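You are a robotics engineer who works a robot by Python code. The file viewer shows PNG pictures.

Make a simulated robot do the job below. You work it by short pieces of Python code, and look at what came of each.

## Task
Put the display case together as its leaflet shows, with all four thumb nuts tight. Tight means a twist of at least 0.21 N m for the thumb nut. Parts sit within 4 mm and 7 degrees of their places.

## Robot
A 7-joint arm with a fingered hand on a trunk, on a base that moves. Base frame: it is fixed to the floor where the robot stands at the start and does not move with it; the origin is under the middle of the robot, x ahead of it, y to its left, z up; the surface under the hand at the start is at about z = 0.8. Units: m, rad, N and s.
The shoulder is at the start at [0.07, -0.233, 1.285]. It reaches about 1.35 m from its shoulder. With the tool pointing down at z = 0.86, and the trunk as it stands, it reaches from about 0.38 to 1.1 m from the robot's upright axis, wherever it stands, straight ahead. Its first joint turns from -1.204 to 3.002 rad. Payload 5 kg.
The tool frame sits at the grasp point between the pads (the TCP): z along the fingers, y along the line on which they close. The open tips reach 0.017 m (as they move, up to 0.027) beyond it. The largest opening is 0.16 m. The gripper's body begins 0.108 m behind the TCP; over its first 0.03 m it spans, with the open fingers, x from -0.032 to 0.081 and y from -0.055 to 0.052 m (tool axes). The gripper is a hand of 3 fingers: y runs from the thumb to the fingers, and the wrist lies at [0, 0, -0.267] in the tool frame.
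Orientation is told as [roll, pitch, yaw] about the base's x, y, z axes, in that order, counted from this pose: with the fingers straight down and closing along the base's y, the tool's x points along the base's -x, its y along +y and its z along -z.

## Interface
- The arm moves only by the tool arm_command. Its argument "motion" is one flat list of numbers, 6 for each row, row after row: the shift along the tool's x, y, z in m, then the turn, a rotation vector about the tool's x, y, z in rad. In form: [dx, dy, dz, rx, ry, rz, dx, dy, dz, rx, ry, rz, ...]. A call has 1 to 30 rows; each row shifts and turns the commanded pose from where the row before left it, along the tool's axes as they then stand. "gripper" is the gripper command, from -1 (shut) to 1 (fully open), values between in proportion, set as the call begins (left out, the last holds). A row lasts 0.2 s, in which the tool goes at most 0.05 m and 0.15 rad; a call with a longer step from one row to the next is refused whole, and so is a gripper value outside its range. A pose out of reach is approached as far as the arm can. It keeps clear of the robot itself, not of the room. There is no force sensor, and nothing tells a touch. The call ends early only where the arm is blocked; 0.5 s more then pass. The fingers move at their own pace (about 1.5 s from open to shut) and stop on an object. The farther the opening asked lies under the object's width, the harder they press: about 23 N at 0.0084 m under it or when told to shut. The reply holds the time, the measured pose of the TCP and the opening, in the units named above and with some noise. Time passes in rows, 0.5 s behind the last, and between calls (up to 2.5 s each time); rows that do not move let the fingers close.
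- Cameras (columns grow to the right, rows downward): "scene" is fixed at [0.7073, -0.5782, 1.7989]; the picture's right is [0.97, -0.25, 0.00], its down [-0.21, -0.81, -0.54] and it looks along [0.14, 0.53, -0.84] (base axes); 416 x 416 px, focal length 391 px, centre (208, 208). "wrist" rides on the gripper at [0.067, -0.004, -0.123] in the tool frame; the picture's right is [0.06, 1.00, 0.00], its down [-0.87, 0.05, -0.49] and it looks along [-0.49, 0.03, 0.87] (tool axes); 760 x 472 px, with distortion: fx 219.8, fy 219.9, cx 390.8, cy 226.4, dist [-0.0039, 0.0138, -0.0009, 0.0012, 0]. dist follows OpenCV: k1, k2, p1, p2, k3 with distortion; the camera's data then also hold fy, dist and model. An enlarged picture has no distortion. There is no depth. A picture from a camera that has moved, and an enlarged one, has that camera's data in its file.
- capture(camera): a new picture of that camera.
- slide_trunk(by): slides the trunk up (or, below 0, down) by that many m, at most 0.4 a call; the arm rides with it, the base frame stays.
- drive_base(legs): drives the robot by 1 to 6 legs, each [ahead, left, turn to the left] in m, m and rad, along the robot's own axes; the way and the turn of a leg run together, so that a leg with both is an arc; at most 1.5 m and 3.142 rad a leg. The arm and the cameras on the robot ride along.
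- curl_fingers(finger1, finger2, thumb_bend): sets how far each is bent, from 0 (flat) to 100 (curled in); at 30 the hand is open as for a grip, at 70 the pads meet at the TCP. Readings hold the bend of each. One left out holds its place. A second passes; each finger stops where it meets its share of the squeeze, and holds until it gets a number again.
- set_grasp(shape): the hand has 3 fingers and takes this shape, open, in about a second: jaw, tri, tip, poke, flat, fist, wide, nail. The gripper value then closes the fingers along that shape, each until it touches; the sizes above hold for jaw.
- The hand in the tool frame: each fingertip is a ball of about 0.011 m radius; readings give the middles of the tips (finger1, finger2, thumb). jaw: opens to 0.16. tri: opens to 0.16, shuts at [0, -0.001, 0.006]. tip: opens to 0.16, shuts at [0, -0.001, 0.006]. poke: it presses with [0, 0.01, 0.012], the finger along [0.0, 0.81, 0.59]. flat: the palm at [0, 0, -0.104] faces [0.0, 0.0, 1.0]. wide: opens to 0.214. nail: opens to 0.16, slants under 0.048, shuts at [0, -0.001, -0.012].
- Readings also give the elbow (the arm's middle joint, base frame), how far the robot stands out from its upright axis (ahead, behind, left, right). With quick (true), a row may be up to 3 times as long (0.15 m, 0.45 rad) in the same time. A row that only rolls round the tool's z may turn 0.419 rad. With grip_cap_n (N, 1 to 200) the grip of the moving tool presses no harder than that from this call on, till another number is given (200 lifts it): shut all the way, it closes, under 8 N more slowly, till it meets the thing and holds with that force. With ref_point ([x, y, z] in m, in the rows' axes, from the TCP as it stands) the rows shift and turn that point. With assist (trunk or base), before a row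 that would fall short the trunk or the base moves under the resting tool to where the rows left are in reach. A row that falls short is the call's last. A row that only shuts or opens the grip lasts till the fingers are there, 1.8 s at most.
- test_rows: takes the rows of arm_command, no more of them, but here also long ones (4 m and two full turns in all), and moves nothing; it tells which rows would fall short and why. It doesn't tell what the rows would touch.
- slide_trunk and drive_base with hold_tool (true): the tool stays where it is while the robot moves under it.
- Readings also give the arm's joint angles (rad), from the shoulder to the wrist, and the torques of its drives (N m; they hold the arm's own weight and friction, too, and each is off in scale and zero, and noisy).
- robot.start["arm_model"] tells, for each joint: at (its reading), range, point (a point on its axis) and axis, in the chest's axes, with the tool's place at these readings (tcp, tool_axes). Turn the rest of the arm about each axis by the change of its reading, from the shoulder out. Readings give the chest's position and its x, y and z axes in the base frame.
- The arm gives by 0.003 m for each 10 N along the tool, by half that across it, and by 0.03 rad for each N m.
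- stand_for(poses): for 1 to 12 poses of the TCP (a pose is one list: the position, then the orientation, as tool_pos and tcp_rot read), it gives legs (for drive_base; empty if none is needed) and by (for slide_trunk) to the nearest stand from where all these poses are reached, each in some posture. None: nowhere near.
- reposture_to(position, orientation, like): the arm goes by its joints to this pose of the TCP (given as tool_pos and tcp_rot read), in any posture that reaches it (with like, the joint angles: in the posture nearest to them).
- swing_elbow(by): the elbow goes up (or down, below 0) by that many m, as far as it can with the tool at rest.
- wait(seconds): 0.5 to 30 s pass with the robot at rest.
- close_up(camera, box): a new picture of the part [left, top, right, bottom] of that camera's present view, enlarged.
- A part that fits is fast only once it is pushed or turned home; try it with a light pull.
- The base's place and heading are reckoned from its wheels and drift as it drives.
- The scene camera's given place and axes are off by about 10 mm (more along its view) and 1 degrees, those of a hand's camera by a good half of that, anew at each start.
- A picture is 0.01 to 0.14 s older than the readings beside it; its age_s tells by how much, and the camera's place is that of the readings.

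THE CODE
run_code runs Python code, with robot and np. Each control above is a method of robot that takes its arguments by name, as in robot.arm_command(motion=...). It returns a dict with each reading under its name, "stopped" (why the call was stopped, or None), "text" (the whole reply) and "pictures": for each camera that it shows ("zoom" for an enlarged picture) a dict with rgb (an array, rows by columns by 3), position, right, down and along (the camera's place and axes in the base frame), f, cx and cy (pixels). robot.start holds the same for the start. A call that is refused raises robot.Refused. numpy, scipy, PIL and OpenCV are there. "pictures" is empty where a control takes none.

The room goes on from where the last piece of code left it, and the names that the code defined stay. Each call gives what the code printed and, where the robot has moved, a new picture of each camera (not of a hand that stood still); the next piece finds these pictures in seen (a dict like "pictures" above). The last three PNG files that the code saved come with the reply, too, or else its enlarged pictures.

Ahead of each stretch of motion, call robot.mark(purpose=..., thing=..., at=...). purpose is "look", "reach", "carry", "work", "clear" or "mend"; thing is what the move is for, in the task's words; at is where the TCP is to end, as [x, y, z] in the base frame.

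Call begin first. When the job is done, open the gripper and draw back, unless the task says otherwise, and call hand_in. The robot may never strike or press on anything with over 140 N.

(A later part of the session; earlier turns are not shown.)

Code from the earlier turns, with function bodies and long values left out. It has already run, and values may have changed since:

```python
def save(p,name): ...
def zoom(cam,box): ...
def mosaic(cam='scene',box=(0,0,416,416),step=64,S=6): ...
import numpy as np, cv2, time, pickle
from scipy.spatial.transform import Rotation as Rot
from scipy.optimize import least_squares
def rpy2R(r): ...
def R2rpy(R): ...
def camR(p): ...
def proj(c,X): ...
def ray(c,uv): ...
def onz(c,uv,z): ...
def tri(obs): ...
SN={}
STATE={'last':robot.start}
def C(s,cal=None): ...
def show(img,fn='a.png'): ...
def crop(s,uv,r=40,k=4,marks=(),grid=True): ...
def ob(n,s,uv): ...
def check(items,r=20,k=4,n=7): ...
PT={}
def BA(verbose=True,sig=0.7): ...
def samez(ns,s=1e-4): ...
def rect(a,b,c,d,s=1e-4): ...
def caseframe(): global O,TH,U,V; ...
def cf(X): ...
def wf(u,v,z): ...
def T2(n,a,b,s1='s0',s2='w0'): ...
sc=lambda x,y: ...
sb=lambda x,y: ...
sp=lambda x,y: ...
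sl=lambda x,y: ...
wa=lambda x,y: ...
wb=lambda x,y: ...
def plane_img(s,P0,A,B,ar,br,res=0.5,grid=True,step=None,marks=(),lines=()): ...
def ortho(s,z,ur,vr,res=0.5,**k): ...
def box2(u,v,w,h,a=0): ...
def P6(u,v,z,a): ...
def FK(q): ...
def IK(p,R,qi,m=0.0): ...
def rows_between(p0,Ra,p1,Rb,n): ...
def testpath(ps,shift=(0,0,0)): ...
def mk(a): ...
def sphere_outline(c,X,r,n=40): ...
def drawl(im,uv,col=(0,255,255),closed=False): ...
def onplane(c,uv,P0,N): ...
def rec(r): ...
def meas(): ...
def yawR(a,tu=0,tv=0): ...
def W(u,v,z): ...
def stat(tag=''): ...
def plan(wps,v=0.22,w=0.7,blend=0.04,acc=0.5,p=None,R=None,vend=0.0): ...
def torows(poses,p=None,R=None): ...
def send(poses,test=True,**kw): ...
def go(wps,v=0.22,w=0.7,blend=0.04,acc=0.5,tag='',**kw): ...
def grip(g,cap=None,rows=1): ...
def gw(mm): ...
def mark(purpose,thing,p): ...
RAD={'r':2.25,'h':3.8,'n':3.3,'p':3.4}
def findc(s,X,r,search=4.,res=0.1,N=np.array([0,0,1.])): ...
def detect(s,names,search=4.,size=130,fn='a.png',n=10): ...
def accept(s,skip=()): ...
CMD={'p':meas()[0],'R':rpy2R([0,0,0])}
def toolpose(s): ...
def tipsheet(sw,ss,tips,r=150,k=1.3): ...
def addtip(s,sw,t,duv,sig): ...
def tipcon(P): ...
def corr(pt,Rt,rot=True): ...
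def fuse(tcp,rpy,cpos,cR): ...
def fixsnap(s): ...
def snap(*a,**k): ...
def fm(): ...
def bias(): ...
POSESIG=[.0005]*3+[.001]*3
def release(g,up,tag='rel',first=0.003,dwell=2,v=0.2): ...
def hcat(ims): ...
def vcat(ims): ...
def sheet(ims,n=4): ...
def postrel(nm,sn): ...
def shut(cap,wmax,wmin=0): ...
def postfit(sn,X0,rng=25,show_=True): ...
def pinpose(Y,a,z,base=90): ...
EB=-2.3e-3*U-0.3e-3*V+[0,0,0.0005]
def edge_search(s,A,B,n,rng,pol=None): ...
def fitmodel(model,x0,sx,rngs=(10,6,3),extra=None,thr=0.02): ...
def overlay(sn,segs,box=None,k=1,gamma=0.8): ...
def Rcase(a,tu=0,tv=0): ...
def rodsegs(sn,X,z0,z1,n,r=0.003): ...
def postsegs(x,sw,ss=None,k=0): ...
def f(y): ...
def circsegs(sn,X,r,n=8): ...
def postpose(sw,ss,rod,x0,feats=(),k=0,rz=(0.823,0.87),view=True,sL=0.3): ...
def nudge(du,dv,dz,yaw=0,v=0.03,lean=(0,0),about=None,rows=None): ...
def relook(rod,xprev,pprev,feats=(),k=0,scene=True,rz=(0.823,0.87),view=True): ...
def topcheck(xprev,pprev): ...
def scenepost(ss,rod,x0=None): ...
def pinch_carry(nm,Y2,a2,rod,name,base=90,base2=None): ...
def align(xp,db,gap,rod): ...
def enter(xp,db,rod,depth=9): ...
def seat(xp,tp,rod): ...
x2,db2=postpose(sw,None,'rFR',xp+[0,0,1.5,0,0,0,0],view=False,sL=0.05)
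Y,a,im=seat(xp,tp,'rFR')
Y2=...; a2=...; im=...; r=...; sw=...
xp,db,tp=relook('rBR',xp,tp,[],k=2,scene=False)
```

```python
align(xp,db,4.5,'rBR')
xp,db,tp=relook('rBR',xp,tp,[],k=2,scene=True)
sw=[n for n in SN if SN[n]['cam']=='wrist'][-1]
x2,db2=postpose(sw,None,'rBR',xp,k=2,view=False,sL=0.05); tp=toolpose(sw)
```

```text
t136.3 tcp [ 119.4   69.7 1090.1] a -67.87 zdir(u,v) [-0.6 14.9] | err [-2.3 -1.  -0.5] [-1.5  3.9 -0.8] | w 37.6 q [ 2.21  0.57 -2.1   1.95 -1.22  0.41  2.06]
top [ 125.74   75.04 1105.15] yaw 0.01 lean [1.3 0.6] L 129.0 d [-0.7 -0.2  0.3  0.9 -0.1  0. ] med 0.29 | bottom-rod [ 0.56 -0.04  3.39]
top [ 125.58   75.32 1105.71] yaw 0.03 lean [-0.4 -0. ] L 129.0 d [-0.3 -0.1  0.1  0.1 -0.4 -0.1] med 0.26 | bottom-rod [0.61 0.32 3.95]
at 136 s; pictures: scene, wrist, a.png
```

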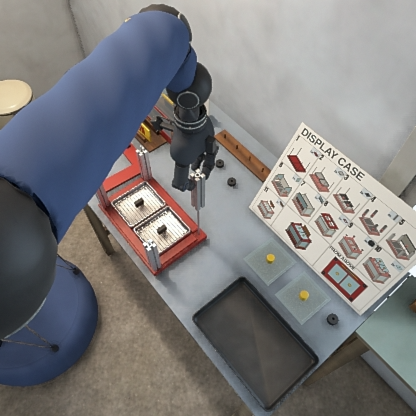

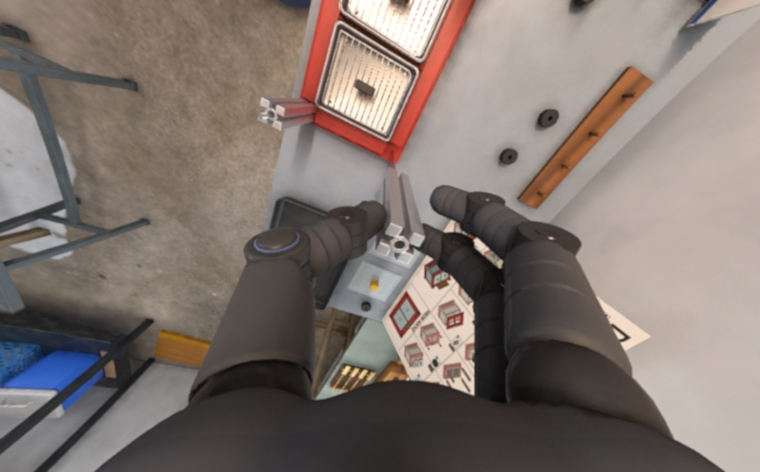

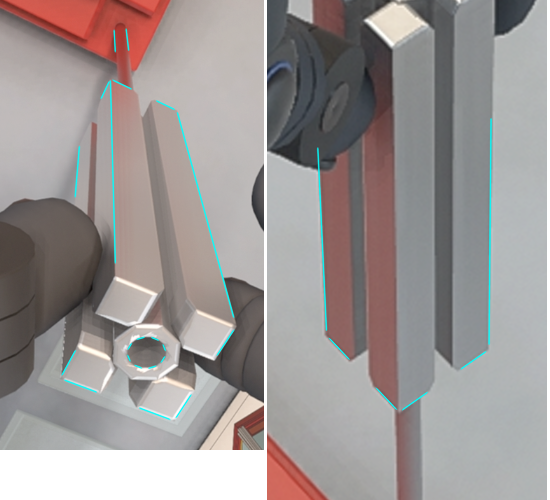

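```python
db=(db+db2)/2; xp=(xp+x2)/2
enter(xp,db,'rBR')
xp,db,tp=relook('rBR',xp,tp,[],k=2,scene=False,view=False); xt=tp[1].T@(W(*xp[:3])-tp[0])*1e3; print(xt,STATE['last']['joint torques'])
if db[2]<-6.5 and abs(xt[2]+16)<1.5 and np.hypot(*db[:2])<1.3:
    Y,a,im=seat(xp,tp,'rBR'); show(im,'c.png')
```

```text
enter t138.0 tcp [ 118.5   71.3 1076.9] a -67.99 zdir(u,v) [-0.8 12.6] | err [-2.6  0.7 -1. ] [-3.9  4.3 -2.5] | w 37.4 q [ 2.2   0.57 -2.11  1.96 -1.2   0.4   2.07]
top [ 123.22   76.59 1092.96] yaw 0.02 lean [-6.1  6.4] L 129.0 d [-0.2 -0.1  0.   0.1 -0.3 -0.1] med 0.24 | bottom-rod [-1.01  0.77 -8.8 ]
[ -7.2779   4.6685 -15.9016] [47.99, -8.22, 24.37, -14.14, -0.31, -0.46, -0.27]
seat t140.9 tcp [119.8  69.9 934.7] a -67.93 zdir(u,v) [-3.8 14.7] | err [-2.6  0.7 -0.7] [-1.9  7.3 -1.4] | w 37.4 q [ 2.02  0.56 -2.18  1.96 -1.09  0.2   2.09]
top [125.6  76.  950.7] yaw 0.25
[48.99, -6.35, 22.9, -8.89, -0.3, -0.46, -0.46]
at 141 s; pictures: scene, wrist, c.png
```

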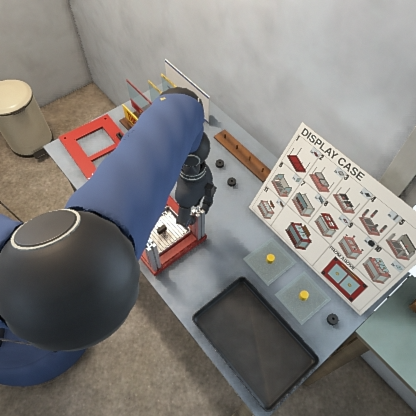

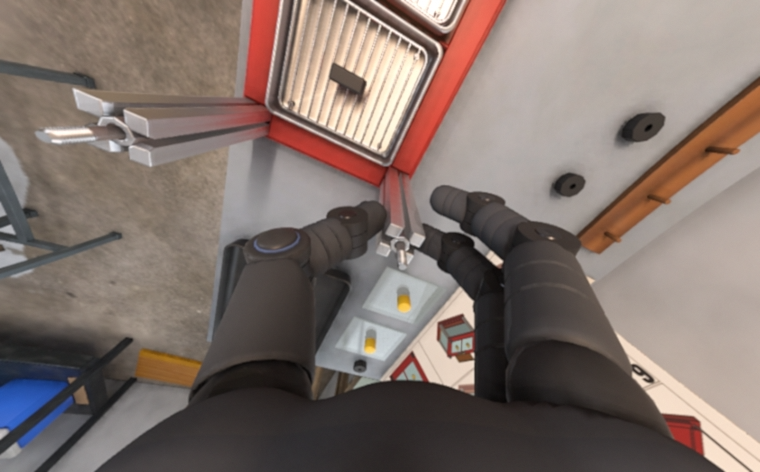

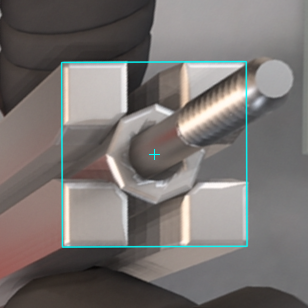

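```python
show(vcat([hcat([ortho(s,928.5,(u-25,u+25),(200,390),0.3,step=10) for s in ('s0','w1') for u in (-426,-376,-242,-192)])]))
# finger outline from an earlier wrist picture (opening 35 mm)
s=SN['w10']; c=C(s); p,R=toolpose('w10')
def tpt(uvn,x):
    uv=(np.array(uvn,float)-s['box'][:2])*s['S']; return np.round(R.T@(onplane(c,uv,p+R[:,0]*x*1e-3,R[:,0])-p)*1e3,1)
print('thumb',tpt((322,212),12),tpt((306,216),12),tpt((251,245),14),tpt((221,254),14)); print('finger',tpt((478,198),25),tpt((495,204),25),tpt((538,230),27),tpt((570,242),27))
show(np.uint8(255*(s['img'][480:900,150:1350]/255.)**0.6),'b.png')
```

```text
thumb [ 12.  -42.8 -14.6] [ 12.  -50.1 -20.7] [ 14.  -62.3 -53.6] [ 14.  -70.2 -60.6]
finger [ 25.   48.4 -10.8] [ 25.   55.3 -18.5] [ 27.   60.3 -49.9] [ 27.   68.2 -58.5]
at 141 s; pictures: a.png, b.png
```

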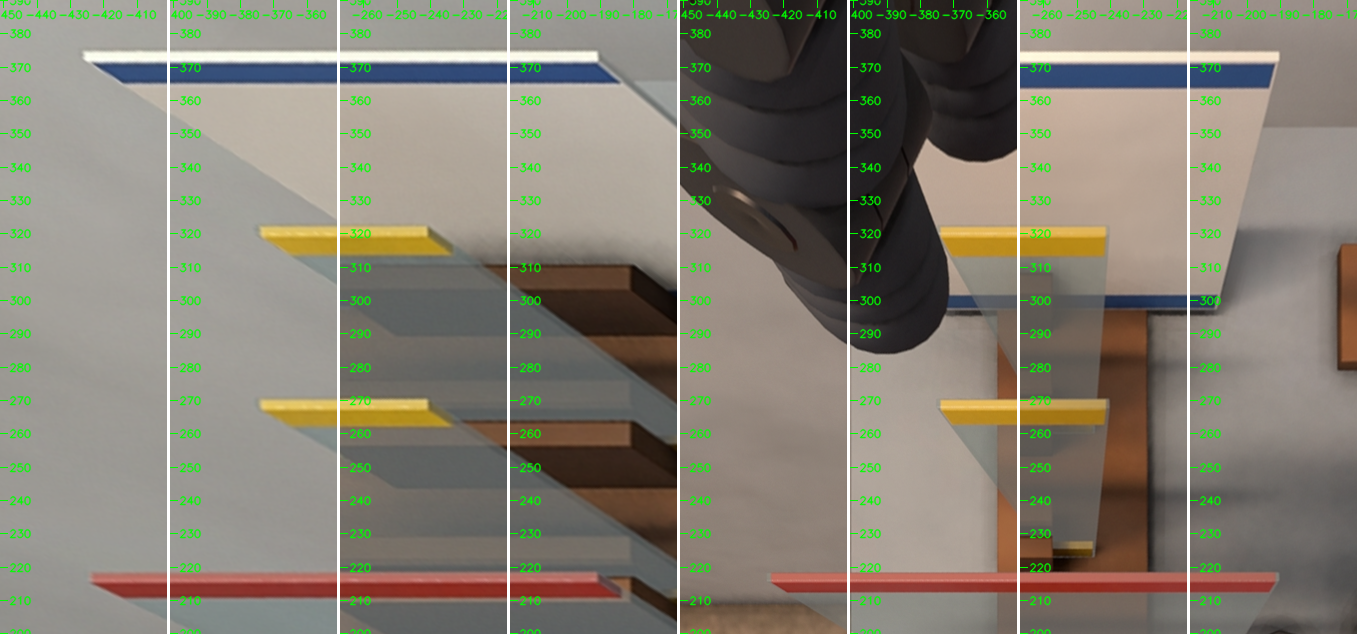

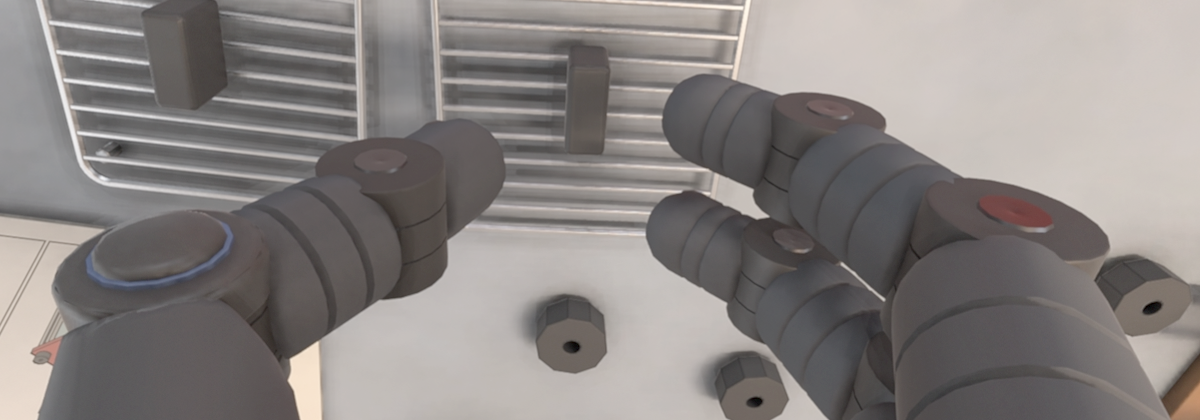

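```python
mark('clear','fourth post',CMD['p']+[0,0,0.07])
release(gw(46),0.075,first=0.0,dwell=3)
mark('reach','back panel',W(-309,373,920))
r=go([(W(-309,372,1012)-EB,yawR(-90)),(W(-309,372,958)-EB,None,0.12)],v=0.27,blend=0.04,gripper=gw(16)); print(r['fingertips'])
wp=snap('wp1','wrist',(330,0,470,380),S=5)
p,R=fm(); print(cf(p)*1e3)
show(ortho('wp1',928.5,(-440,-180),(345,400),0.18,step=10,lines=[box2(-309,373,233,3)]))
s7=snap('s7','scene',(85,135,215,270))
show(hcat([detect('s7',['rFL','rBL','rFR','rBR'],2,fn=None,size=100,n=2)]+[ortho('s7',951,(u-22,u+22),(v-22,v+22),0.2,grid=False,lines=[box2(u,v,24,24)]) for u,v in ((-125,-75),(-125,75),(125,-75),(125,75))]),'c.png')
```

```text
rel t142.6 tcp [ 120.    69.5 1009.7] a -67.93 zdir(u,v) [-2.3 16.3] | err [-2.4  0.2 -0.7] [-0.2  5.8 -1.4] | w 44.0 q [ 2.11  0.57 -2.14  1.97 -1.15  0.3   2.08]
Traceback (most recent call last):
  File "code74", line 4, in <module>
    r=go([(W(-309,372,1012)-EB,yawR(-90)),(W(-309,372,958)-EB,None,0.12)],v=0.27,blend=0.04,gripper=gw(16)); print(r['fingertips'])
Refused: row 4 steps farther than a row can; nothing moved
at 143 s; pictures: scene, wrist
```

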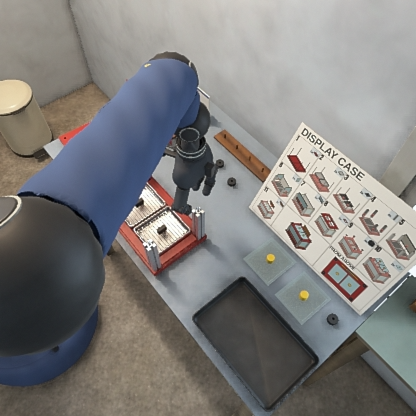

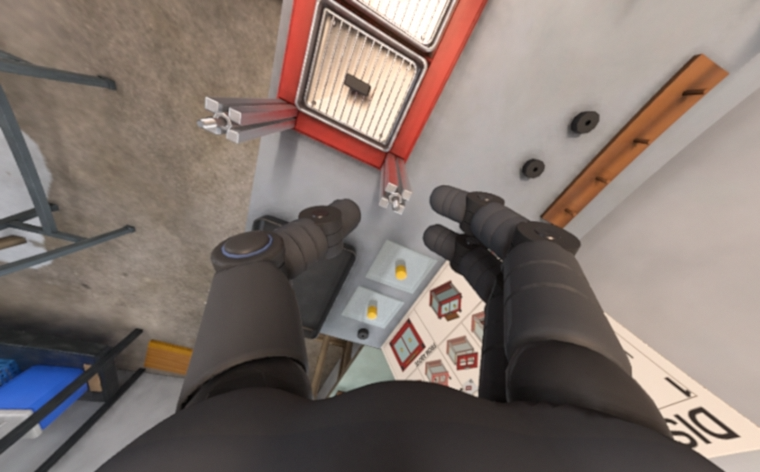

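```python
r=go([(W(-309,372,1012)-EB,yawR(-90)),(W(-309,372,958)-EB,None,0.12)],v=0.245,blend=0.04,gripper=gw(16)); print(r['fingertips'])
wp=snap('wp1','wrist',(330,0,470,380),S=5)
p,R=fm(); print(cf(p)*1e3)
show(ortho('wp1',928.5,(-440,-180),(345,400),0.18,step=10,lines=[box2(-309,373,233,3)]))
s7=snap('s7','scene',(85,135,215,270))
show(hcat([detect('s7',['rFL','rBL','rFR','rBR'],2,fn=None,size=100,n=2)]+[ortho('s7',951,(u-22,u+22),(v-22,v+22),0.2,grid=False,lines=[box2(u,v,24,24)]) for u,v in ((-125,-75),(-125,75),(125,-75),(125,75))]),'c.png')
```

```text
t146.5 tcp [-308.   372.8  957.3] a -90.10 zdir(u,v) [-3. -3.] | err [-1.3  0.5 -0.2] [-3.   3.  -1.8] | w 14.5 q [ 1.85 -0.36 -2.05  0.97 -1.22  0.54  2.49]
[[0.0153, 0.0189, 0.0077], [-0.0145, 0.018, 0.0079], [-0.0002, -0.02, 0.0057]]
[-307.7031  372.3295  957.4252]
at 147 s; pictures: scene, wrist, a.png, c.png
```

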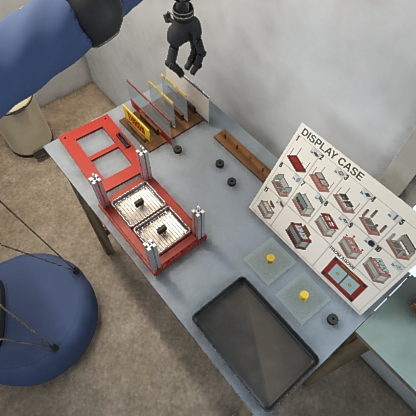

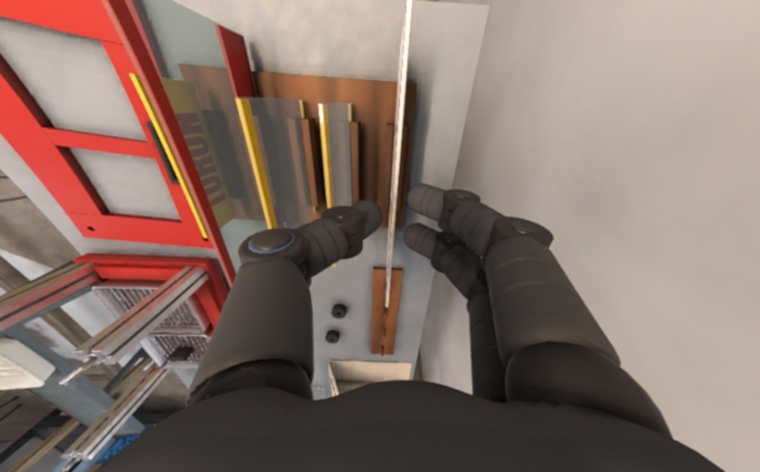

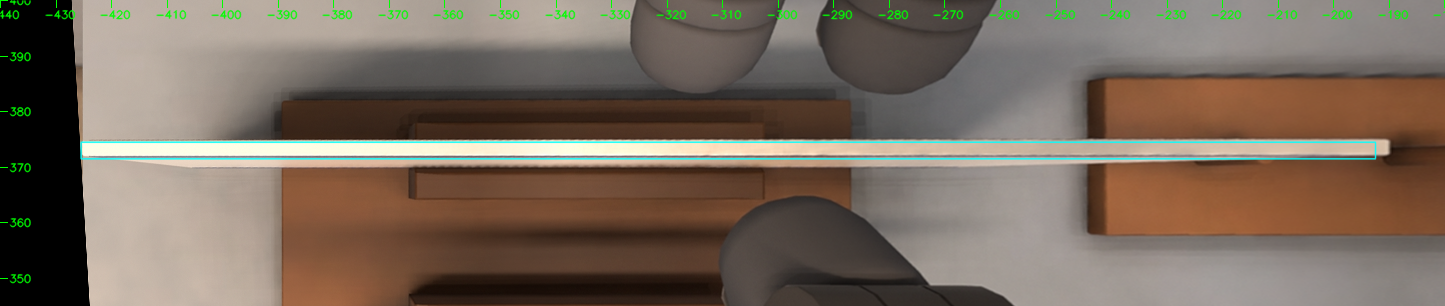

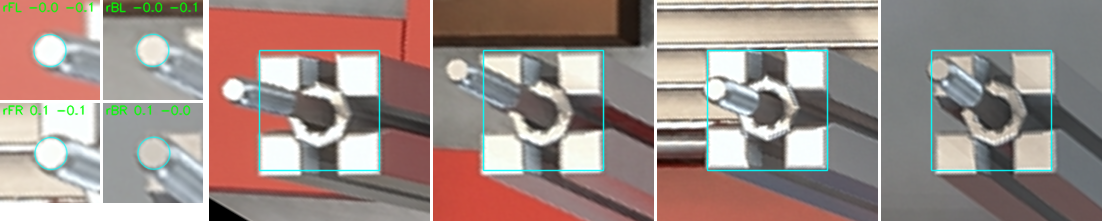

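```python
e=bias()
r=go([(W(-308.0,372.4,921.0)-e,None)],v=0.07)
r=grip(-1,cap=23,rows=4)
wp=snap('wp2','wrist',(330,0,470,380),S=5)
p,R=fm(); print(cf(p)*1e3)
show(ortho('wp2',929.6,(-440,-180),(345,400),0.18,step=10,lines=[box2(-308,373.4,233.2,3)]))
```

```text
t147.8 tcp [-308.   373.6  920. ] a -90.10 zdir(u,v) [-1. -5.] | err [-1.   1.3 -1.1] [-5.   1.  -1.8] | w 14.5 q [ 1.8  -0.37 -2.06  0.96 -1.21  0.5   2.49]
grip t149.2 tcp [-308.1  373.7  919.7] a -90.10 zdir(u,v) [-3. -3.] | err [-1.1  1.3 -1.4] [-3.   3.  -1.8] | w 0.0 q [ 1.8  -0.37 -2.06  0.96 -1.21  0.5   2.5 ]
  tips [[14.4, 8.3, 5.3], [-14.5, 8.5, 6.9], [0.0, -11.4, 4.4]] [71.0, 71.0, 71.0]
[-308.0822  373.1849  920.1761]
at 149 s; pictures: scene, wrist, a.png
```

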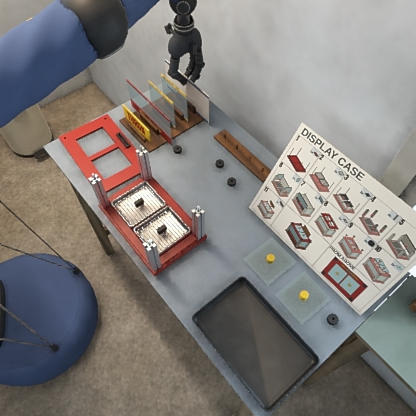

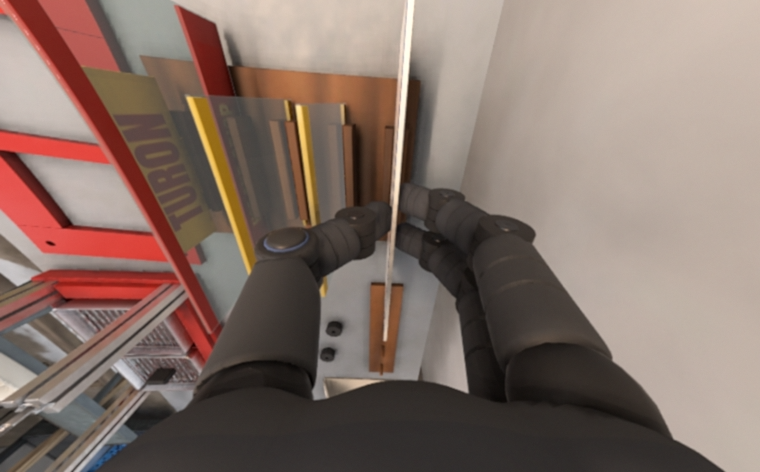

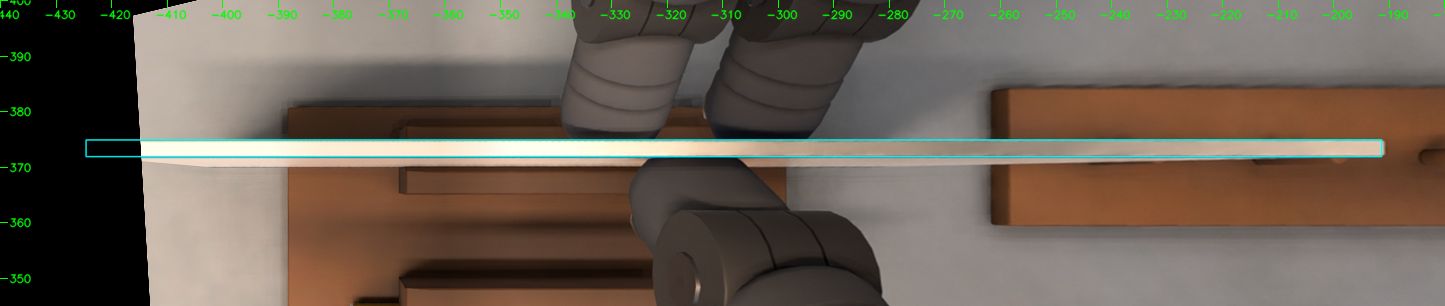

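```python
p,R=fm(); PT0=R.T@(W(-308,373.4,929.6)-p); print(PT0*1e3)
mark('carry','back panel',W(0,75,941))
p0=CMD['p']; Rt=yawR(-90); pt=W(0,75,963+121.5)-Rt@PT0
r=go([(p0+[0,0,0.045],None,0.08),(p0+[0,0,0.11],None),(W(-130,360,1112),None),(pt-EB+[0,0,0.038],Rt),(pt-EB,None,0.06)],v=0.22,blend=[0,0.05,0.08,0.012])
wp=snap('wp3','wrist',(345,0,445,380),S=6)
sp3=snap('sp3','scene',(120,80,230,240))
p,R=fm(); print(cf(p+R@PT0)*1e3)
def panelsegs(x,dims,sw,ss,a0=0):
    """x: top centre u,v,z; yaw; pitch along its length; lean across.  local X = length"""
    T=W(*x[:3]); R=Rcase(a0+x[3])@Rot.from_rotvec([-x[5],x[4],0]).as_matrix(); Lh,H,t=dims[0]/2,dims[1],dims[2]/2
    return lambda a,b,z:T+R@np.array([a,b,z])*1e-3
DB=(233.2,121.5,3.0)
x0=np.r_[cf(p+R@PT0)*1e3,0,0,0]; P=panelsegs(x0,DB,None,None)
def outline(P,dims,sn):
    Lh,H,t=dims[0]/2,dims[1],dims[2]/2; S=[]
    for b in (-t,t): S+=[(sn,P(-Lh,b,0),P(Lh,b,0),1)]
    b=-t; S+=[(sn,P(-Lh,b,0),P(-Lh,b,-H),1),(sn,P(Lh,b,0),P(Lh,b,-H),1),(sn,P(-Lh,b,-H),P(Lh,b,-H),1)]
    return S
show(overlay('sp3',outline(P,DB,'sp3')),'a.png')
show(np.rot90(wp['img']),'b.png')
```

```text
[-0.0487  0.195  -9.4246]
 t154.2 tcp [  -0.6   75.7 1073.3] a -90.10 zdir(u,v) [-3. -3.] | err [-2.9  0.6 -1.3] [-3.   3.  -1.8] | w 0.0 q [ 2.15  0.43 -2.    2.   -1.2   0.4   2.67]
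[  -0.2259   75.1416 1082.8782]
at 154 s; pictures: scene, wrist, a.png
```

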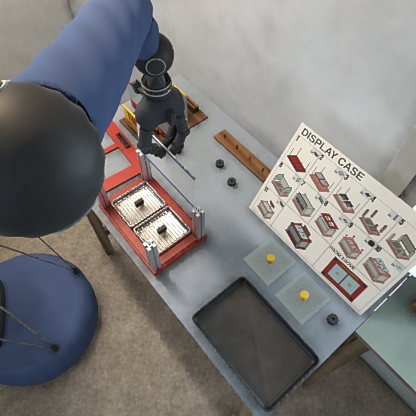

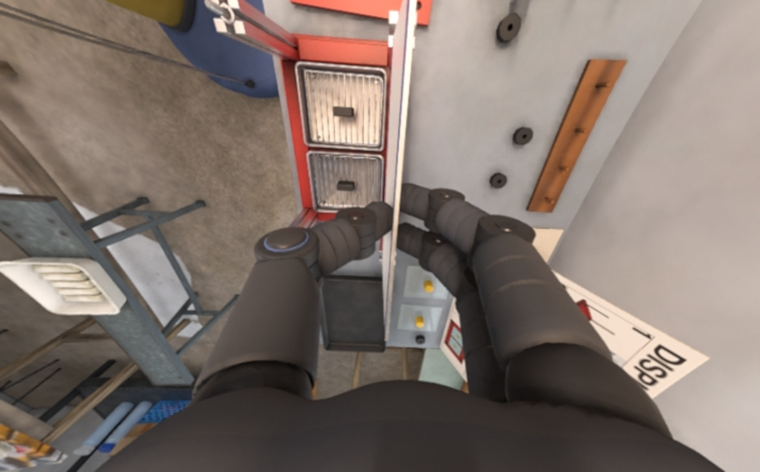

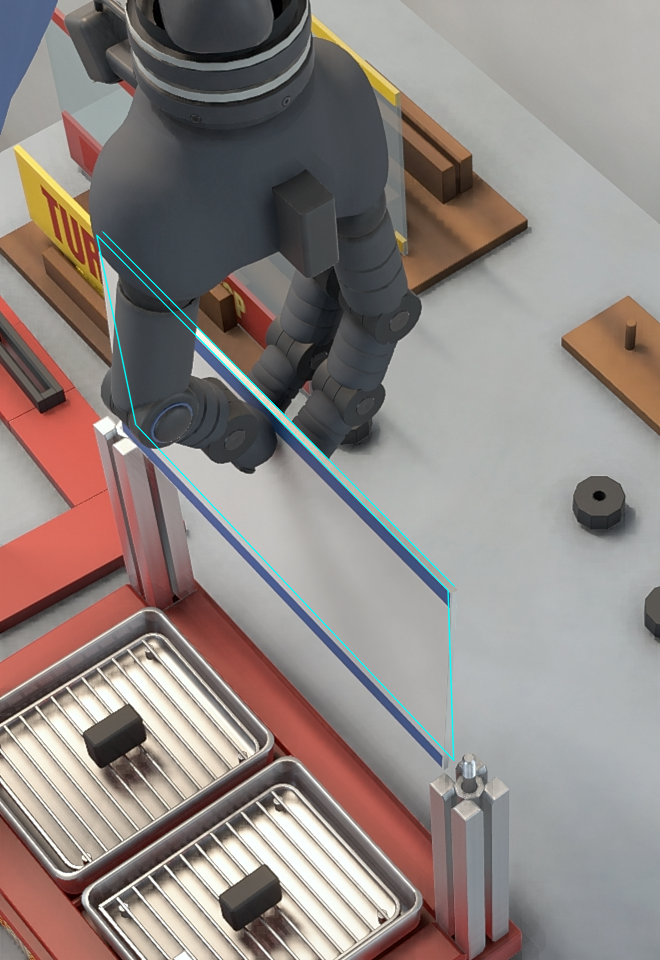

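```python
def psegs(x,dims,sw,ss,a0=0,ts=-1,far=1,scene_bot=(-100,110),scene_top=(30,110),near_lim=95,wbot=True):
    """ts: local side facing the thumb/camera; far: local end away from the wrist camera"""
    P=panelsegs(x,dims,sw,ss,a0); Lh,H,t=dims[0]/2,dims[1],dims[2]/2; S=[]
    nl=min(near_lim,Lh-3)
    for b in (-t,t): S+=[(sw,P(-far*nl,b,0),P(-far*30,b,0),6),(sw,P(far*25,b,0),P(far*(Lh-3),b,0),6)]
    S+=[(sw,P(far*Lh,-1,0),P(far*Lh,1,0),2)]
    if wbot: S+=[(sw,P(-far*(Lh-5),ts*t,-H),P(-far*20,ts*t,-H),8),(sw,P(far*min(85,Lh-25),ts*t,-H),P(far*(Lh-3),ts*t,-H),3)]
    if ss:
        S+=[(ss,P(scene_bot[0],-t,-H),P(scene_bot[1],-t,-H),12),(ss,P(scene_top[0],t,0),P(scene_top[1],t,0),6),(ss,P(Lh,-t,-10),P(Lh,-t,-H+10),8),(ss,P(Lh,t,-10),P(Lh,t,-H+10),8)]
    return S
def panelpose(sw,ss,x0,dims,a0=0,feats=(),rngs=(8,5,3),sx=(2,2,1,.02,.02,.04),rods=(),**k):
    def model(x):
        SN[sw]['d']=x[6:12]; S=psegs(x[:6],dims,sw,ss,a0,**k)
        for n in feats: S+=circsegs(sw,PT[n],RAD[n[0]])
        return S
    x,sd,m=fitmodel(model,np.r_[x0,np.zeros(6)],np.r_[sx,POSESIG],rngs=rngs); segs=model(x)
    P=panelsegs(x,dims,sw,ss,a0); e=[cf(P(s*dims[0]/2,0,-dims[1]))*1e3 for s in(-1,1)]
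    print('top',np.round(x[:3],2),'yaw,pitch,lean mrad',np.round(x[3:6]*1e3,1),'d',np.round(x[6:]*1e3,1),'med %.2f'%m,'| bottom ends',np.round(e[0],1),np.round(e[1],1),'sd',np.round(sd[:6]*[1,1,1,1e3,1e3,1e3],1))
    return x[:6],segs,e
def f(y):
    P=panelsegs(y,DB,None,None); c=C('sp3')
    return np.r_[proj(c,P(116.6,-1.5,-121.5))-(443,768),proj(c,P(116.6,-1.5,0))-(450,591),proj(c,P(-116.6,-1.5,-121.5))-(122,430),(y-x0)/[1,.5,1,.005,.01,.1]]
x1=least_squares(f,x0,x_scale=[1,1,1,.01,.01,.01]).x; print(x1)
xb,segs,ends=panelpose('wp3','sp3',x1,DB,rngs=(14,8,4,3))
def wview(sw,segs):
    im=overlay(sw,segs); h,w=im.shape[:2]; im=im[:int(h*0.93),int(w*0.2):int(w*0.8)]
    return np.rot90(cv2.resize(im,(int(im.shape[1]*1.0),int(im.shape[0]*0.62)),interpolation=cv2.INTER_AREA))
show(wview('wp3',segs),'b.png'); show(overlay('sp3',segs,(100,400,520,820),1.3))
```

```text
[   0.429    75.1783 1082.9112    0.0048    0.0057    0.0525]
top [ -10.42   81.07 1062.01] yaw,pitch,lean mrad [ 4.  13.8 39.1] d [ 5.3  0.  52.2  0.   0.3 -0.2] med 0.20 | bottom ends [-128.7   75.9  942.2] [104.5  76.8 939. ] sd [1.  0.6 1.7 1.3 6.1 1.1]
at 154 s; pictures: b.png, a.png
```

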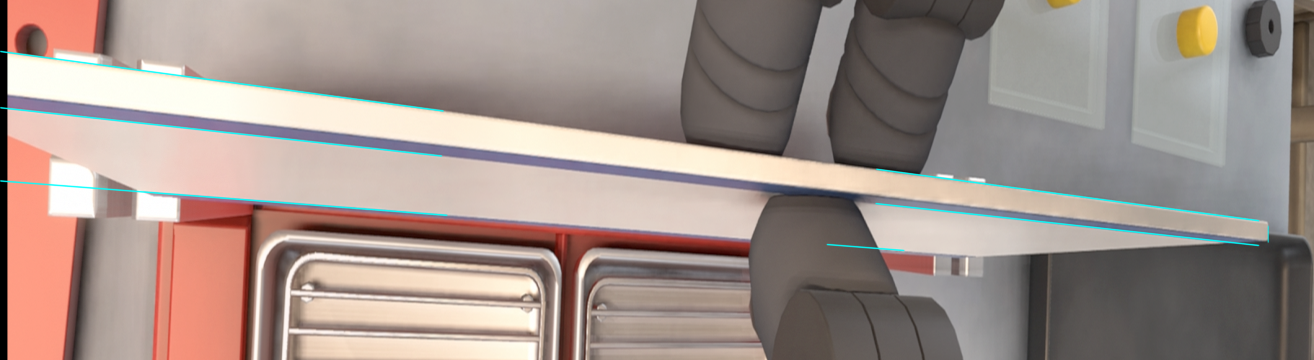

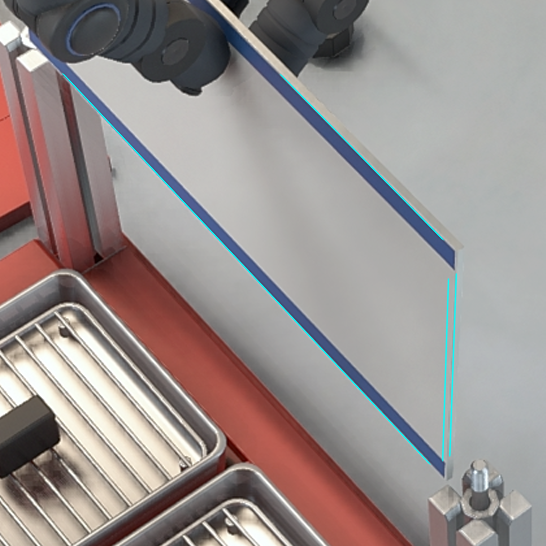

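```python
def fitmodel(model,x0,sx,rngs=(10,6,3),extra=None,thr=0.02):
    x0=np.array(x0,float); x=x0.copy(); sx=np.array(sx,float)
    for rng in rngs:
        segs=model(x); F=[edge_search(SN[sn],A,B,n,rng) for sn,A,B,n in segs]
        def f(y):
            xx=x0+y*sx; cs={}; r=[]
            for (sn,A,B,n),(t,uv,nr,g) in zip(model(xx),F):
                if sn not in cs: cs[sn]=C(sn)
                r.append(((proj(cs[sn],A+t[:,None]*(B-A))-uv)@nr)*(g>thr))
            r=np.concatenate(r)*0.7; r=np.sign(r)*np.sqrt(np.log1p(r*r)) if rng<=4 else np.sign(r)*np.sqrt(2*(np.sqrt(1+r*r)-1))
            return np.r_[y,r,extra(xx) if extra else []]
        res=least_squares(f,(x-x0)/sx,diff_step=None); x=x0+res.x*sx
    sd=np.sqrt(np.diag(np.linalg.inv(res.jac.T@res.jac)))*sx
    return x,sd,np.median(np.abs(res.fun[len(x):]))/0.7
ZP=951.0
def posttop(sn,u,v,edges):
    h=11.95; S=[]
    for e in edges:   # e like 'v-u+': outer edge on the -v side of the +u square
        s1=1 if e[1]=='+' else -1; s2=1 if e[3]=='+' else -1
        if e[0]=='v': S.append((sn,W(u+s2*5,v+s1*h,ZP),W(u+s2*11,v+s1*h,ZP),3))
        else: S.append((sn,W(u+s1*h,v+s2*6,ZP),W(u+s1*h,v+s2*11,ZP),2))
    return S
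def psegs(x,dims,sw,ss,a0=0,ts=-1,far=1,scene_bot=(-100,110),scene_top=(30,110),near_lim=95,wbot=True,refs=(),wtop=(-1,1),send_=True):
    P=panelsegs(x,dims,sw,ss,a0); Lh,H,t=dims[0]/2,dims[1],dims[2]/2; S=[]
    nl=min(near_lim,Lh-3)
    for b in wtop: S+=[(sw,P(-far*nl,b*t,0),P(-far*30,b*t,0),6),(sw,P(far*25,b*t,0),P(far*(Lh-3),b*t,0),6)]
    S+=[(sw,P(far*Lh,-1,0),P(far*Lh,1,0),2)]
    if wbot: S+=[(sw,P(-far*min(Lh-5,95),ts*t,-H),P(far*40,ts*t,-H),10)]
    if ss:
        if scene_bot: S+=[(ss,P(scene_bot[0],-t,-H),P(scene_bot[1],-t,-H),12)]
        if scene_top: S+=[(ss,P(scene_top[0],-t,0),P(scene_top[1],-t,0),6)]
        if send_: S+=[(ss,P(Lh,-t,-1),P(Lh,-t,-7),2),(ss,P(Lh,-t,-H+7),P(Lh,-t,-H+1),2)]
    for u,v,e in refs: S+=posttop(sw,u,v,e)
    return S
REFB=[(-125,75,['v-u-','v-u+','u-v-','u+v-','v+u-','v+u+'])]
xb,segs,ends=panelpose('wp3','sp3',x1,DB,rngs=(8,5,3),refs=REFB,wtop=(1,))
xb,segs,ends=panelpose('wp3','sp3',xb,DB,rngs=(3,3),refs=REFB)
show(wview('wp3',segs),'b.png'); show(overlay('sp3',segs,(100,400,520,820),1.3))
```

```text
top [   0.23   75.77 1083.2 ] yaw,pitch,lean mrad [ 2.6  4.1 59.4] d [-0.3  0.4  0.8 -0.7 -0.1  0.7] med 0.30 | bottom ends [-116.8   68.3  962.4] [116.4  68.8 961.4] sd [0.5 0.2 0.4 1.  5.1 1.2]
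top [   0.03   75.9  1083.01] yaw,pitch,lean mrad [ 2.6  3.5 60.3] d [-0.3 -0.1 -0.1  0.2  0.1  0.5] med 0.40 | bottom ends [-117.    68.3  962.1] [116.2  68.9 961.3] sd [0.5 0.2 0.5 1.  5.1 1.2]
at 154 s; pictures: b.png, a.png
```

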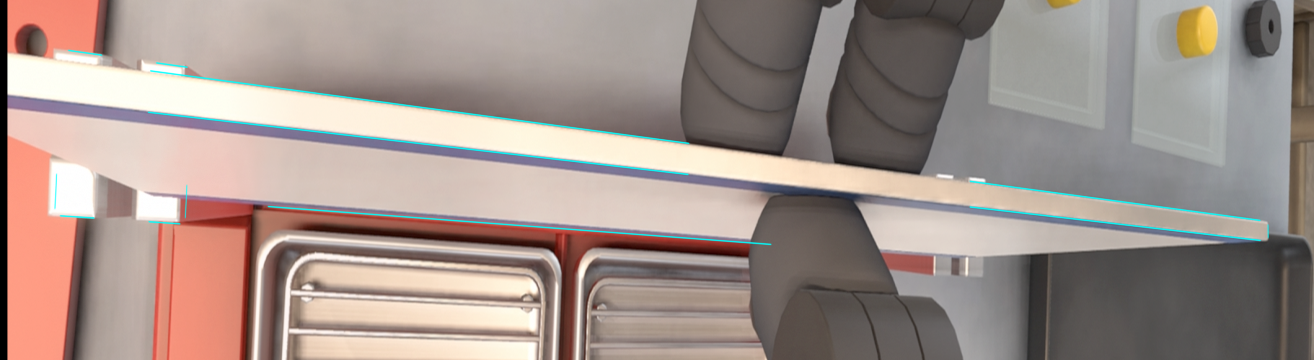

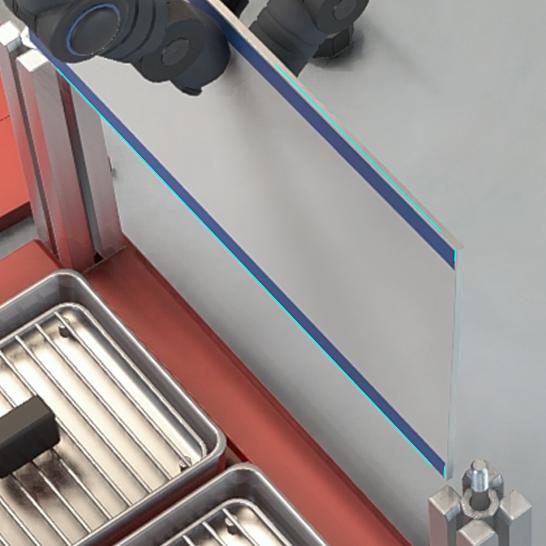

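```python
def palign(x,target,a0=0,v=0.025,gain=1.0):
    Rn=Rcase(a0+x[3])@Rot.from_rotvec([-x[5],x[4],0]).as_matrix(); dR=Rot.from_rotvec(gain*Rot.from_matrix(Rcase(a0)@Rn.T).as_rotvec()).as_matrix()
    T=W(*x[:3]); pm=fm()[0]; p=CMD['p']+(W(*target)-T)+(dR-np.eye(3))@(pm-T)
    go([(p,dR@CMD['R'])],v=v,w=0.15,acc=0.2)
def ppredict(x,tp,a0=0):
    p,R=fm(); dR=R@tp[1].T; T=cf(p+dR@(W(*x[:3])-tp[0]))*1e3
    Rn=dR@Rcase(a0+x[3])@Rot.from_rotvec([-x[5],x[4],0]).as_matrix(); rv=Rot.from_matrix(Rcase(a0).T@Rn).as_rotvec()
    return np.r_[T,rv[2],rv[1],-rv[0]]
tp=toolpose('wp3')
palign(xb,(0,75,1077.5))
x0=ppredict(xb,tp); print(x0)
snap('wp4','wrist',(345,0,445,380),S=6); snap('sp4','scene',(130,130,215,230))
xb,segs,ends=panelpose('wp4','sp4',x0,DB,rngs=(10,6,3),refs=REFB,wtop=(1,),sx=(1,1,1,.005,.005,.02))
xb,segs,ends=panelpose('wp4','sp4',xb,DB,rngs=(3,3),refs=REFB,sx=(1,1,1,.005,.005,.02))
show(wview('wp4',segs),'b.png'); show(overlay('sp4',segs,(30,90,480,540),1.3))
```

```text
t155.3 tcp [  -1.4   74.4 1069.7] a -90.10 zdir(u,v) [ 3.1 56. ] | err [-3.7 -0.4  0.7] [-4.4  0.3  0.8] | w 0.0 q [ 2.15  0.45 -2.    2.05 -1.18  0.33  2.7 ]
[   0.3315   74.787  1079.612     0.002    -0.0041    0.0007]
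top [   0.59   74.68 1078.88] yaw,pitch,lean mrad [ 0.7 -5.6 -4.6] d [-0.1 -0.   0.7 -0.2 -0.2  1.5] med 0.29 | bottom ends [-115.3   75.1  956.7] [117.9  75.3 958. ] sd [0.5 0.2 0.4 1.  3.7 1.1]
top [   0.72   74.83 1078.59] yaw,pitch,lean mrad [-0.1 -8.9 -3.7] d [-0.1  0.1  0.4 -0.  -0.1  1.7] med 0.42 | bottom ends [-114.8   75.3  956.1] [118.4  75.3 958.1] sd [0.5 0.2 0.4 1.  3.7 1.1]
at 155 s; pictures: scene, wrist, b.png, a.png
```

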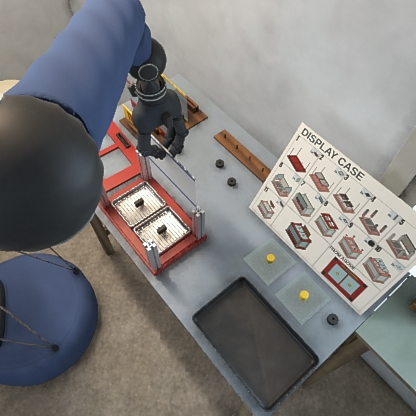

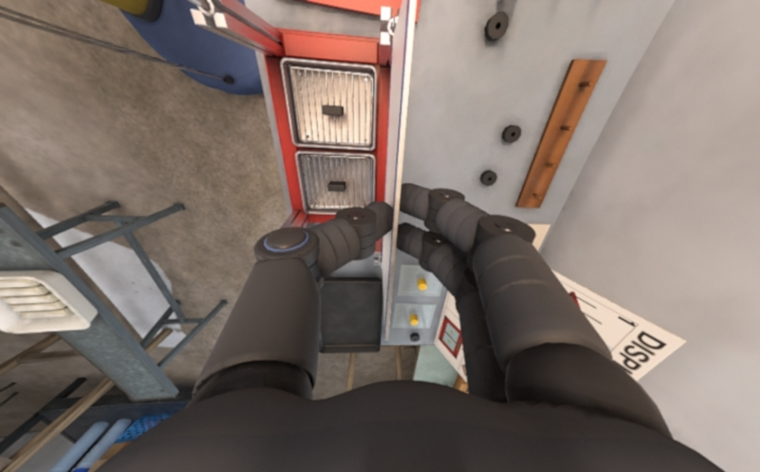

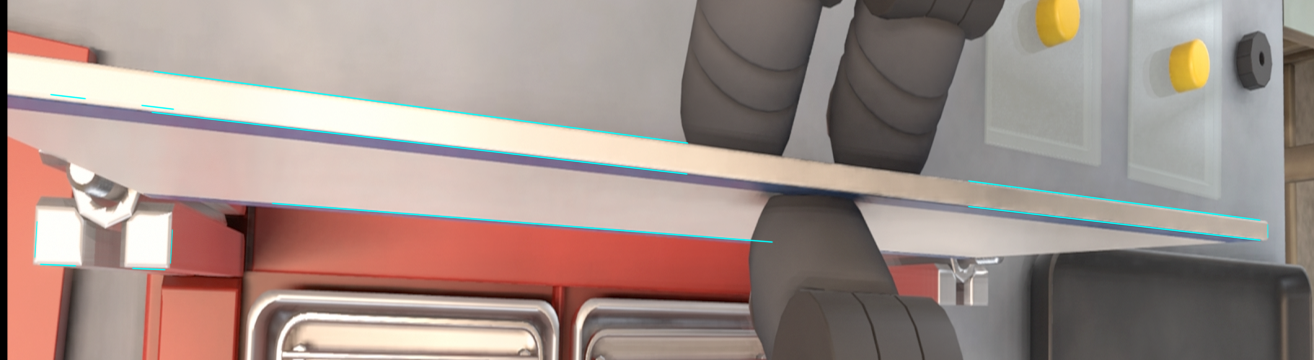

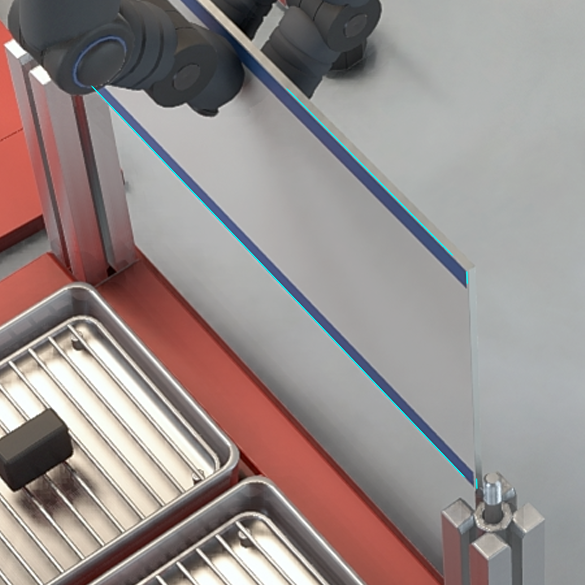

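```python
def penter(x,target,dims,a0=0,depth=12,gain=0.7):
    Rn=Rcase(a0+x[3])@Rot.from_rotvec([-x[5],x[4],0]).as_matrix(); dR=Rot.from_rotvec(gain*Rot.from_matrix(Rcase(a0)@Rn.T).as_rotvec()).as_matrix()
    B=panelsegs(x,dims,None,None,a0)(0,0,-dims[1]); d=W(target[0],target[1],0)-B; d[2]=0
    p1=CMD['p']+d+(dR-np.eye(3))@(fm()[0]-B); R1=dR@CMD['R']
    poses=[(p1,R1)]*2+plan([(p1-[0,0,B[2]-(ZP-depth)*1e-3],None)],v=0.02,acc=0.1,p=p1,R=R1); send(poses); stat('enter')
tp=toolpose('wp4'); xb[4]=-0.006; xb[0]=0.6
penter(xb,(0,74.8),DB)
x0=ppredict(xb,tp); print(x0,STATE['last']['joint torques'])
snap('wp5','wrist',(345,0,445,380),S=6); snap('sp5','scene',(130,130,215,230))
xb,segs,ends=panelpose('wp5','sp5',x0,DB,rngs=(6,3),refs=[(-125,75,['v-u-','v-u+','u-v-','u+v-'])],sx=(1,1,1,.005,.005,.02),scene_bot=(-70,85))
show(wview('wp5',segs),'b.png'); show(overlay('sp5',segs,(30,90,480,540),1.1))
```

```text
enter t157.3 tcp [  -0.9   74.3 1050.6] a -90.10 zdir(u,v) [ 3.1 56. ] | err [-2.3 -0.3 -0.3] [-1.7 -3.9  0.8] | w 0.0 q [ 2.13  0.44 -2.01  2.05 -1.16  0.3   2.7 ]
[  -0.5458   74.8366 1059.5015    0.0016   -0.0062   -0.0034] [46.14, -3.45, 25.63, -13.79, -0.23, -0.46, -0.48]
top [  -0.29   74.27 1059.19] yaw,pitch,lean mrad [-1.3 -9.5 -6. ] d [-0.5  0.1  0.5 -0.2 -0.3  1. ] med 0.35 | bottom ends [-115.7   75.1  936.6] [117.5  74.8 938.8] sd [0.6 0.2 0.4 1.  3.9 1.1]
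at 157 s; pictures: scene, wrist, b.png, a.png
```

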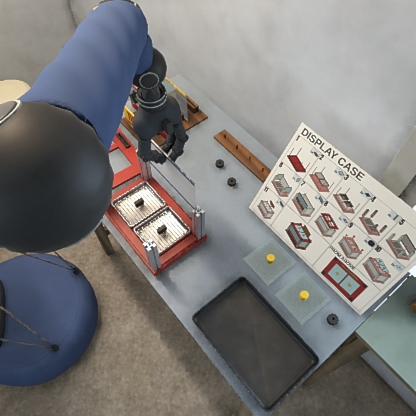

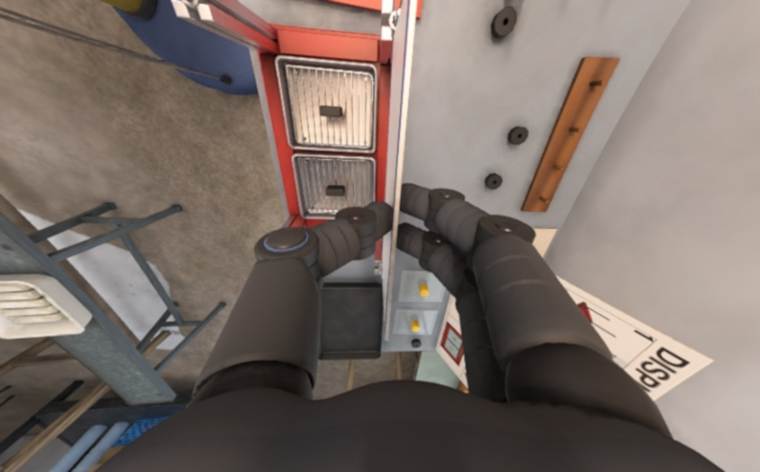

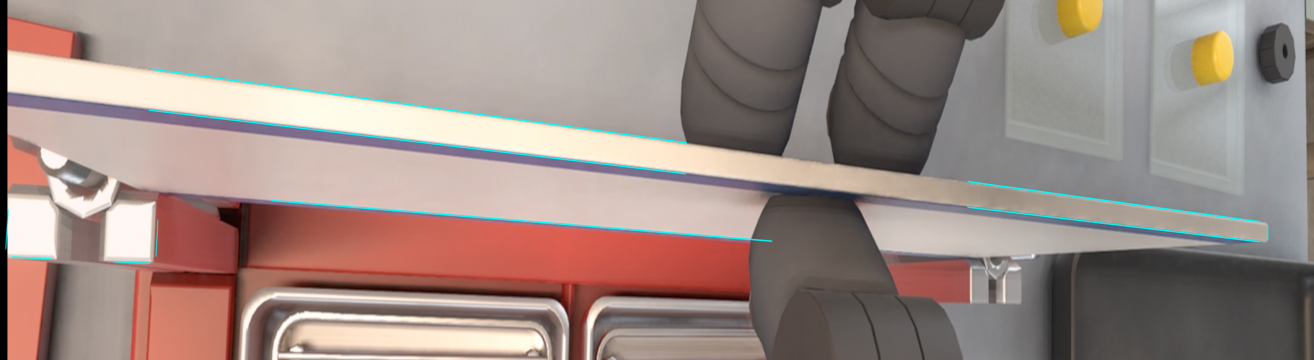

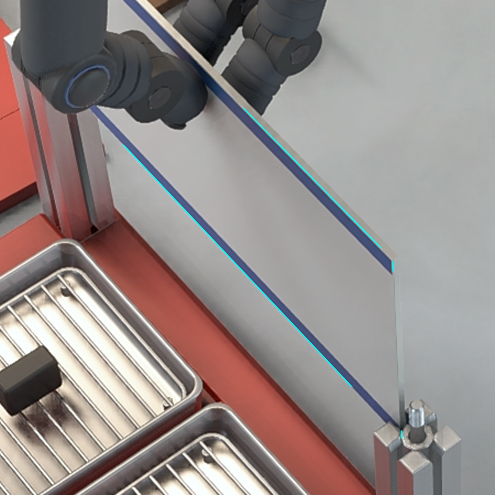

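```python
def pseat(x,target,dims,a0=0,gain=0.6,zt=950.3):
    Rn=Rcase(a0+x[3])@Rot.from_rotvec([-x[5],x[4],0]).as_matrix(); dR=Rot.from_rotvec(gain*Rot.from_matrix(Rcase(a0)@Rn.T).as_rotvec()).as_matrix()
    T=W(*x[:3]); d=W(target[0],target[1],zt)-T; d[:2]*=0.7
    p1=CMD['p']+d+(dR-np.eye(3))@(fm()[0]-T); R1=dR@CMD['R']
    go([(p1+[0,0,0.07],R1,0.06),(p1+[0,0,0.012],None,0.07),(p1,None,0.025)],blend=0.0,acc=0.2,tag='seat'); print(STATE['last']['joint torques'])
tp=toolpose('wp5'); pseat(xb,(0,75),DB); print(ppredict(xb,tp))
```

```text
seat t160.0 tcp [ -1.3  73.8 942.2] a -90.10 zdir(u,v) [-7.9 54. ] | err [-2.8 -1.3  0.1] [-0.1  1.4  0. ] | w 0.0 q [ 1.99  0.43 -2.08  2.04 -1.09  0.14  2.7 ]
[49.36, -1.66, 24.74, -9.6, -0.08, -0.44, -0.34]
[  0.0215  73.6711 951.1822  -0.0009   0.0006  -0.0033]
at 160 s; pictures: scene, wrist
```

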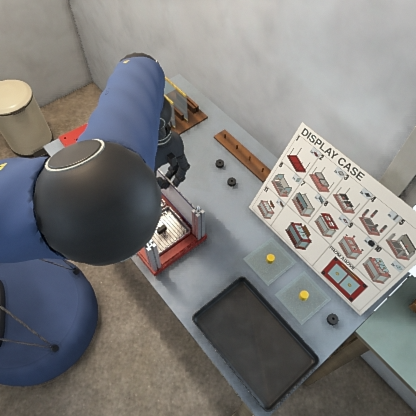

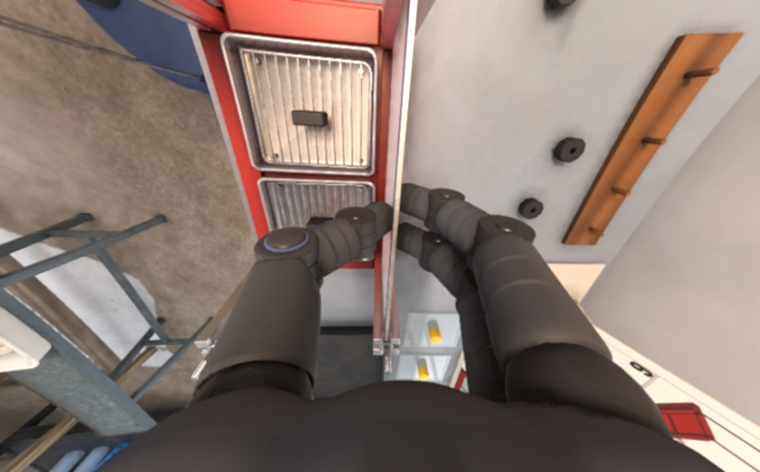

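```python
mark('clear','back panel',CMD['p']+[0,0,0.07])
def topanel(u,v,name,a=-90,ztop=929.6,sn='wq',ln=133,relg=16):
    p0=CMD['p']; mark('reach',name,W(u,v,ztop-9))
    poses=[(p0,CMD['R'])]*3+plan([(np.r_[p0[:2],1.012],None),(W(u,v-0.5,1012)-EB,yawR(a)),(W(u,v-0.5,ztop+27)-EB,None,0.12)],v=0.24,w=0.72,blend=[0.02,0.04])
    r=send(poses,gripper=gw(relg)); stat()
    snap(sn,'wrist',(330,0,470,330),S=5); print(cf(fm()[0])*1e3)
    show(ortho(sn,ztop,(u-ln/2-12,u+ln/2+12),(v-14,v+14),0.12 if ln<160 else 0.18,step=5 if ln<160 else 10,lines=[box2(u,v,ln,3)]))
topanel(-307.5,321,'first side pane',sn='wq1')
s8=snap('s8','scene',(85,135,215,270))
def caseview(ss,z=951):
    return hcat([detect(ss,['rFL','rBL','rFR','rBR'],2,fn=None,size=100,n=2)]+[ortho(ss,z,(u-22,u+22),(v-22,v+22),0.2,grid=False,lines=[box2(u,v,24,24),box2(0,75,233,3),box2(0,-75,233,3),box2(-125,0,3,133),box2(125,0,3,133)]) for u,v in ((-125,-75),(-125,75),(125,-75),(125,75))])
show(caseview('s8'),'c.png')
```

```text
t165.3 tcp [-308.3  321.7  955.2] a -90.16 zdir(u,v) [ 1. -4.] | err [-3.1  0.9 -0.9] [-4.  -1.  -2.8] | w 17.1 q [ 1.9  -0.28 -2.03  1.2  -1.16  0.49  2.65]
[-307.4544  320.4979  955.686 ]
at 165 s; pictures: scene, wrist, a.png, c.png
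```

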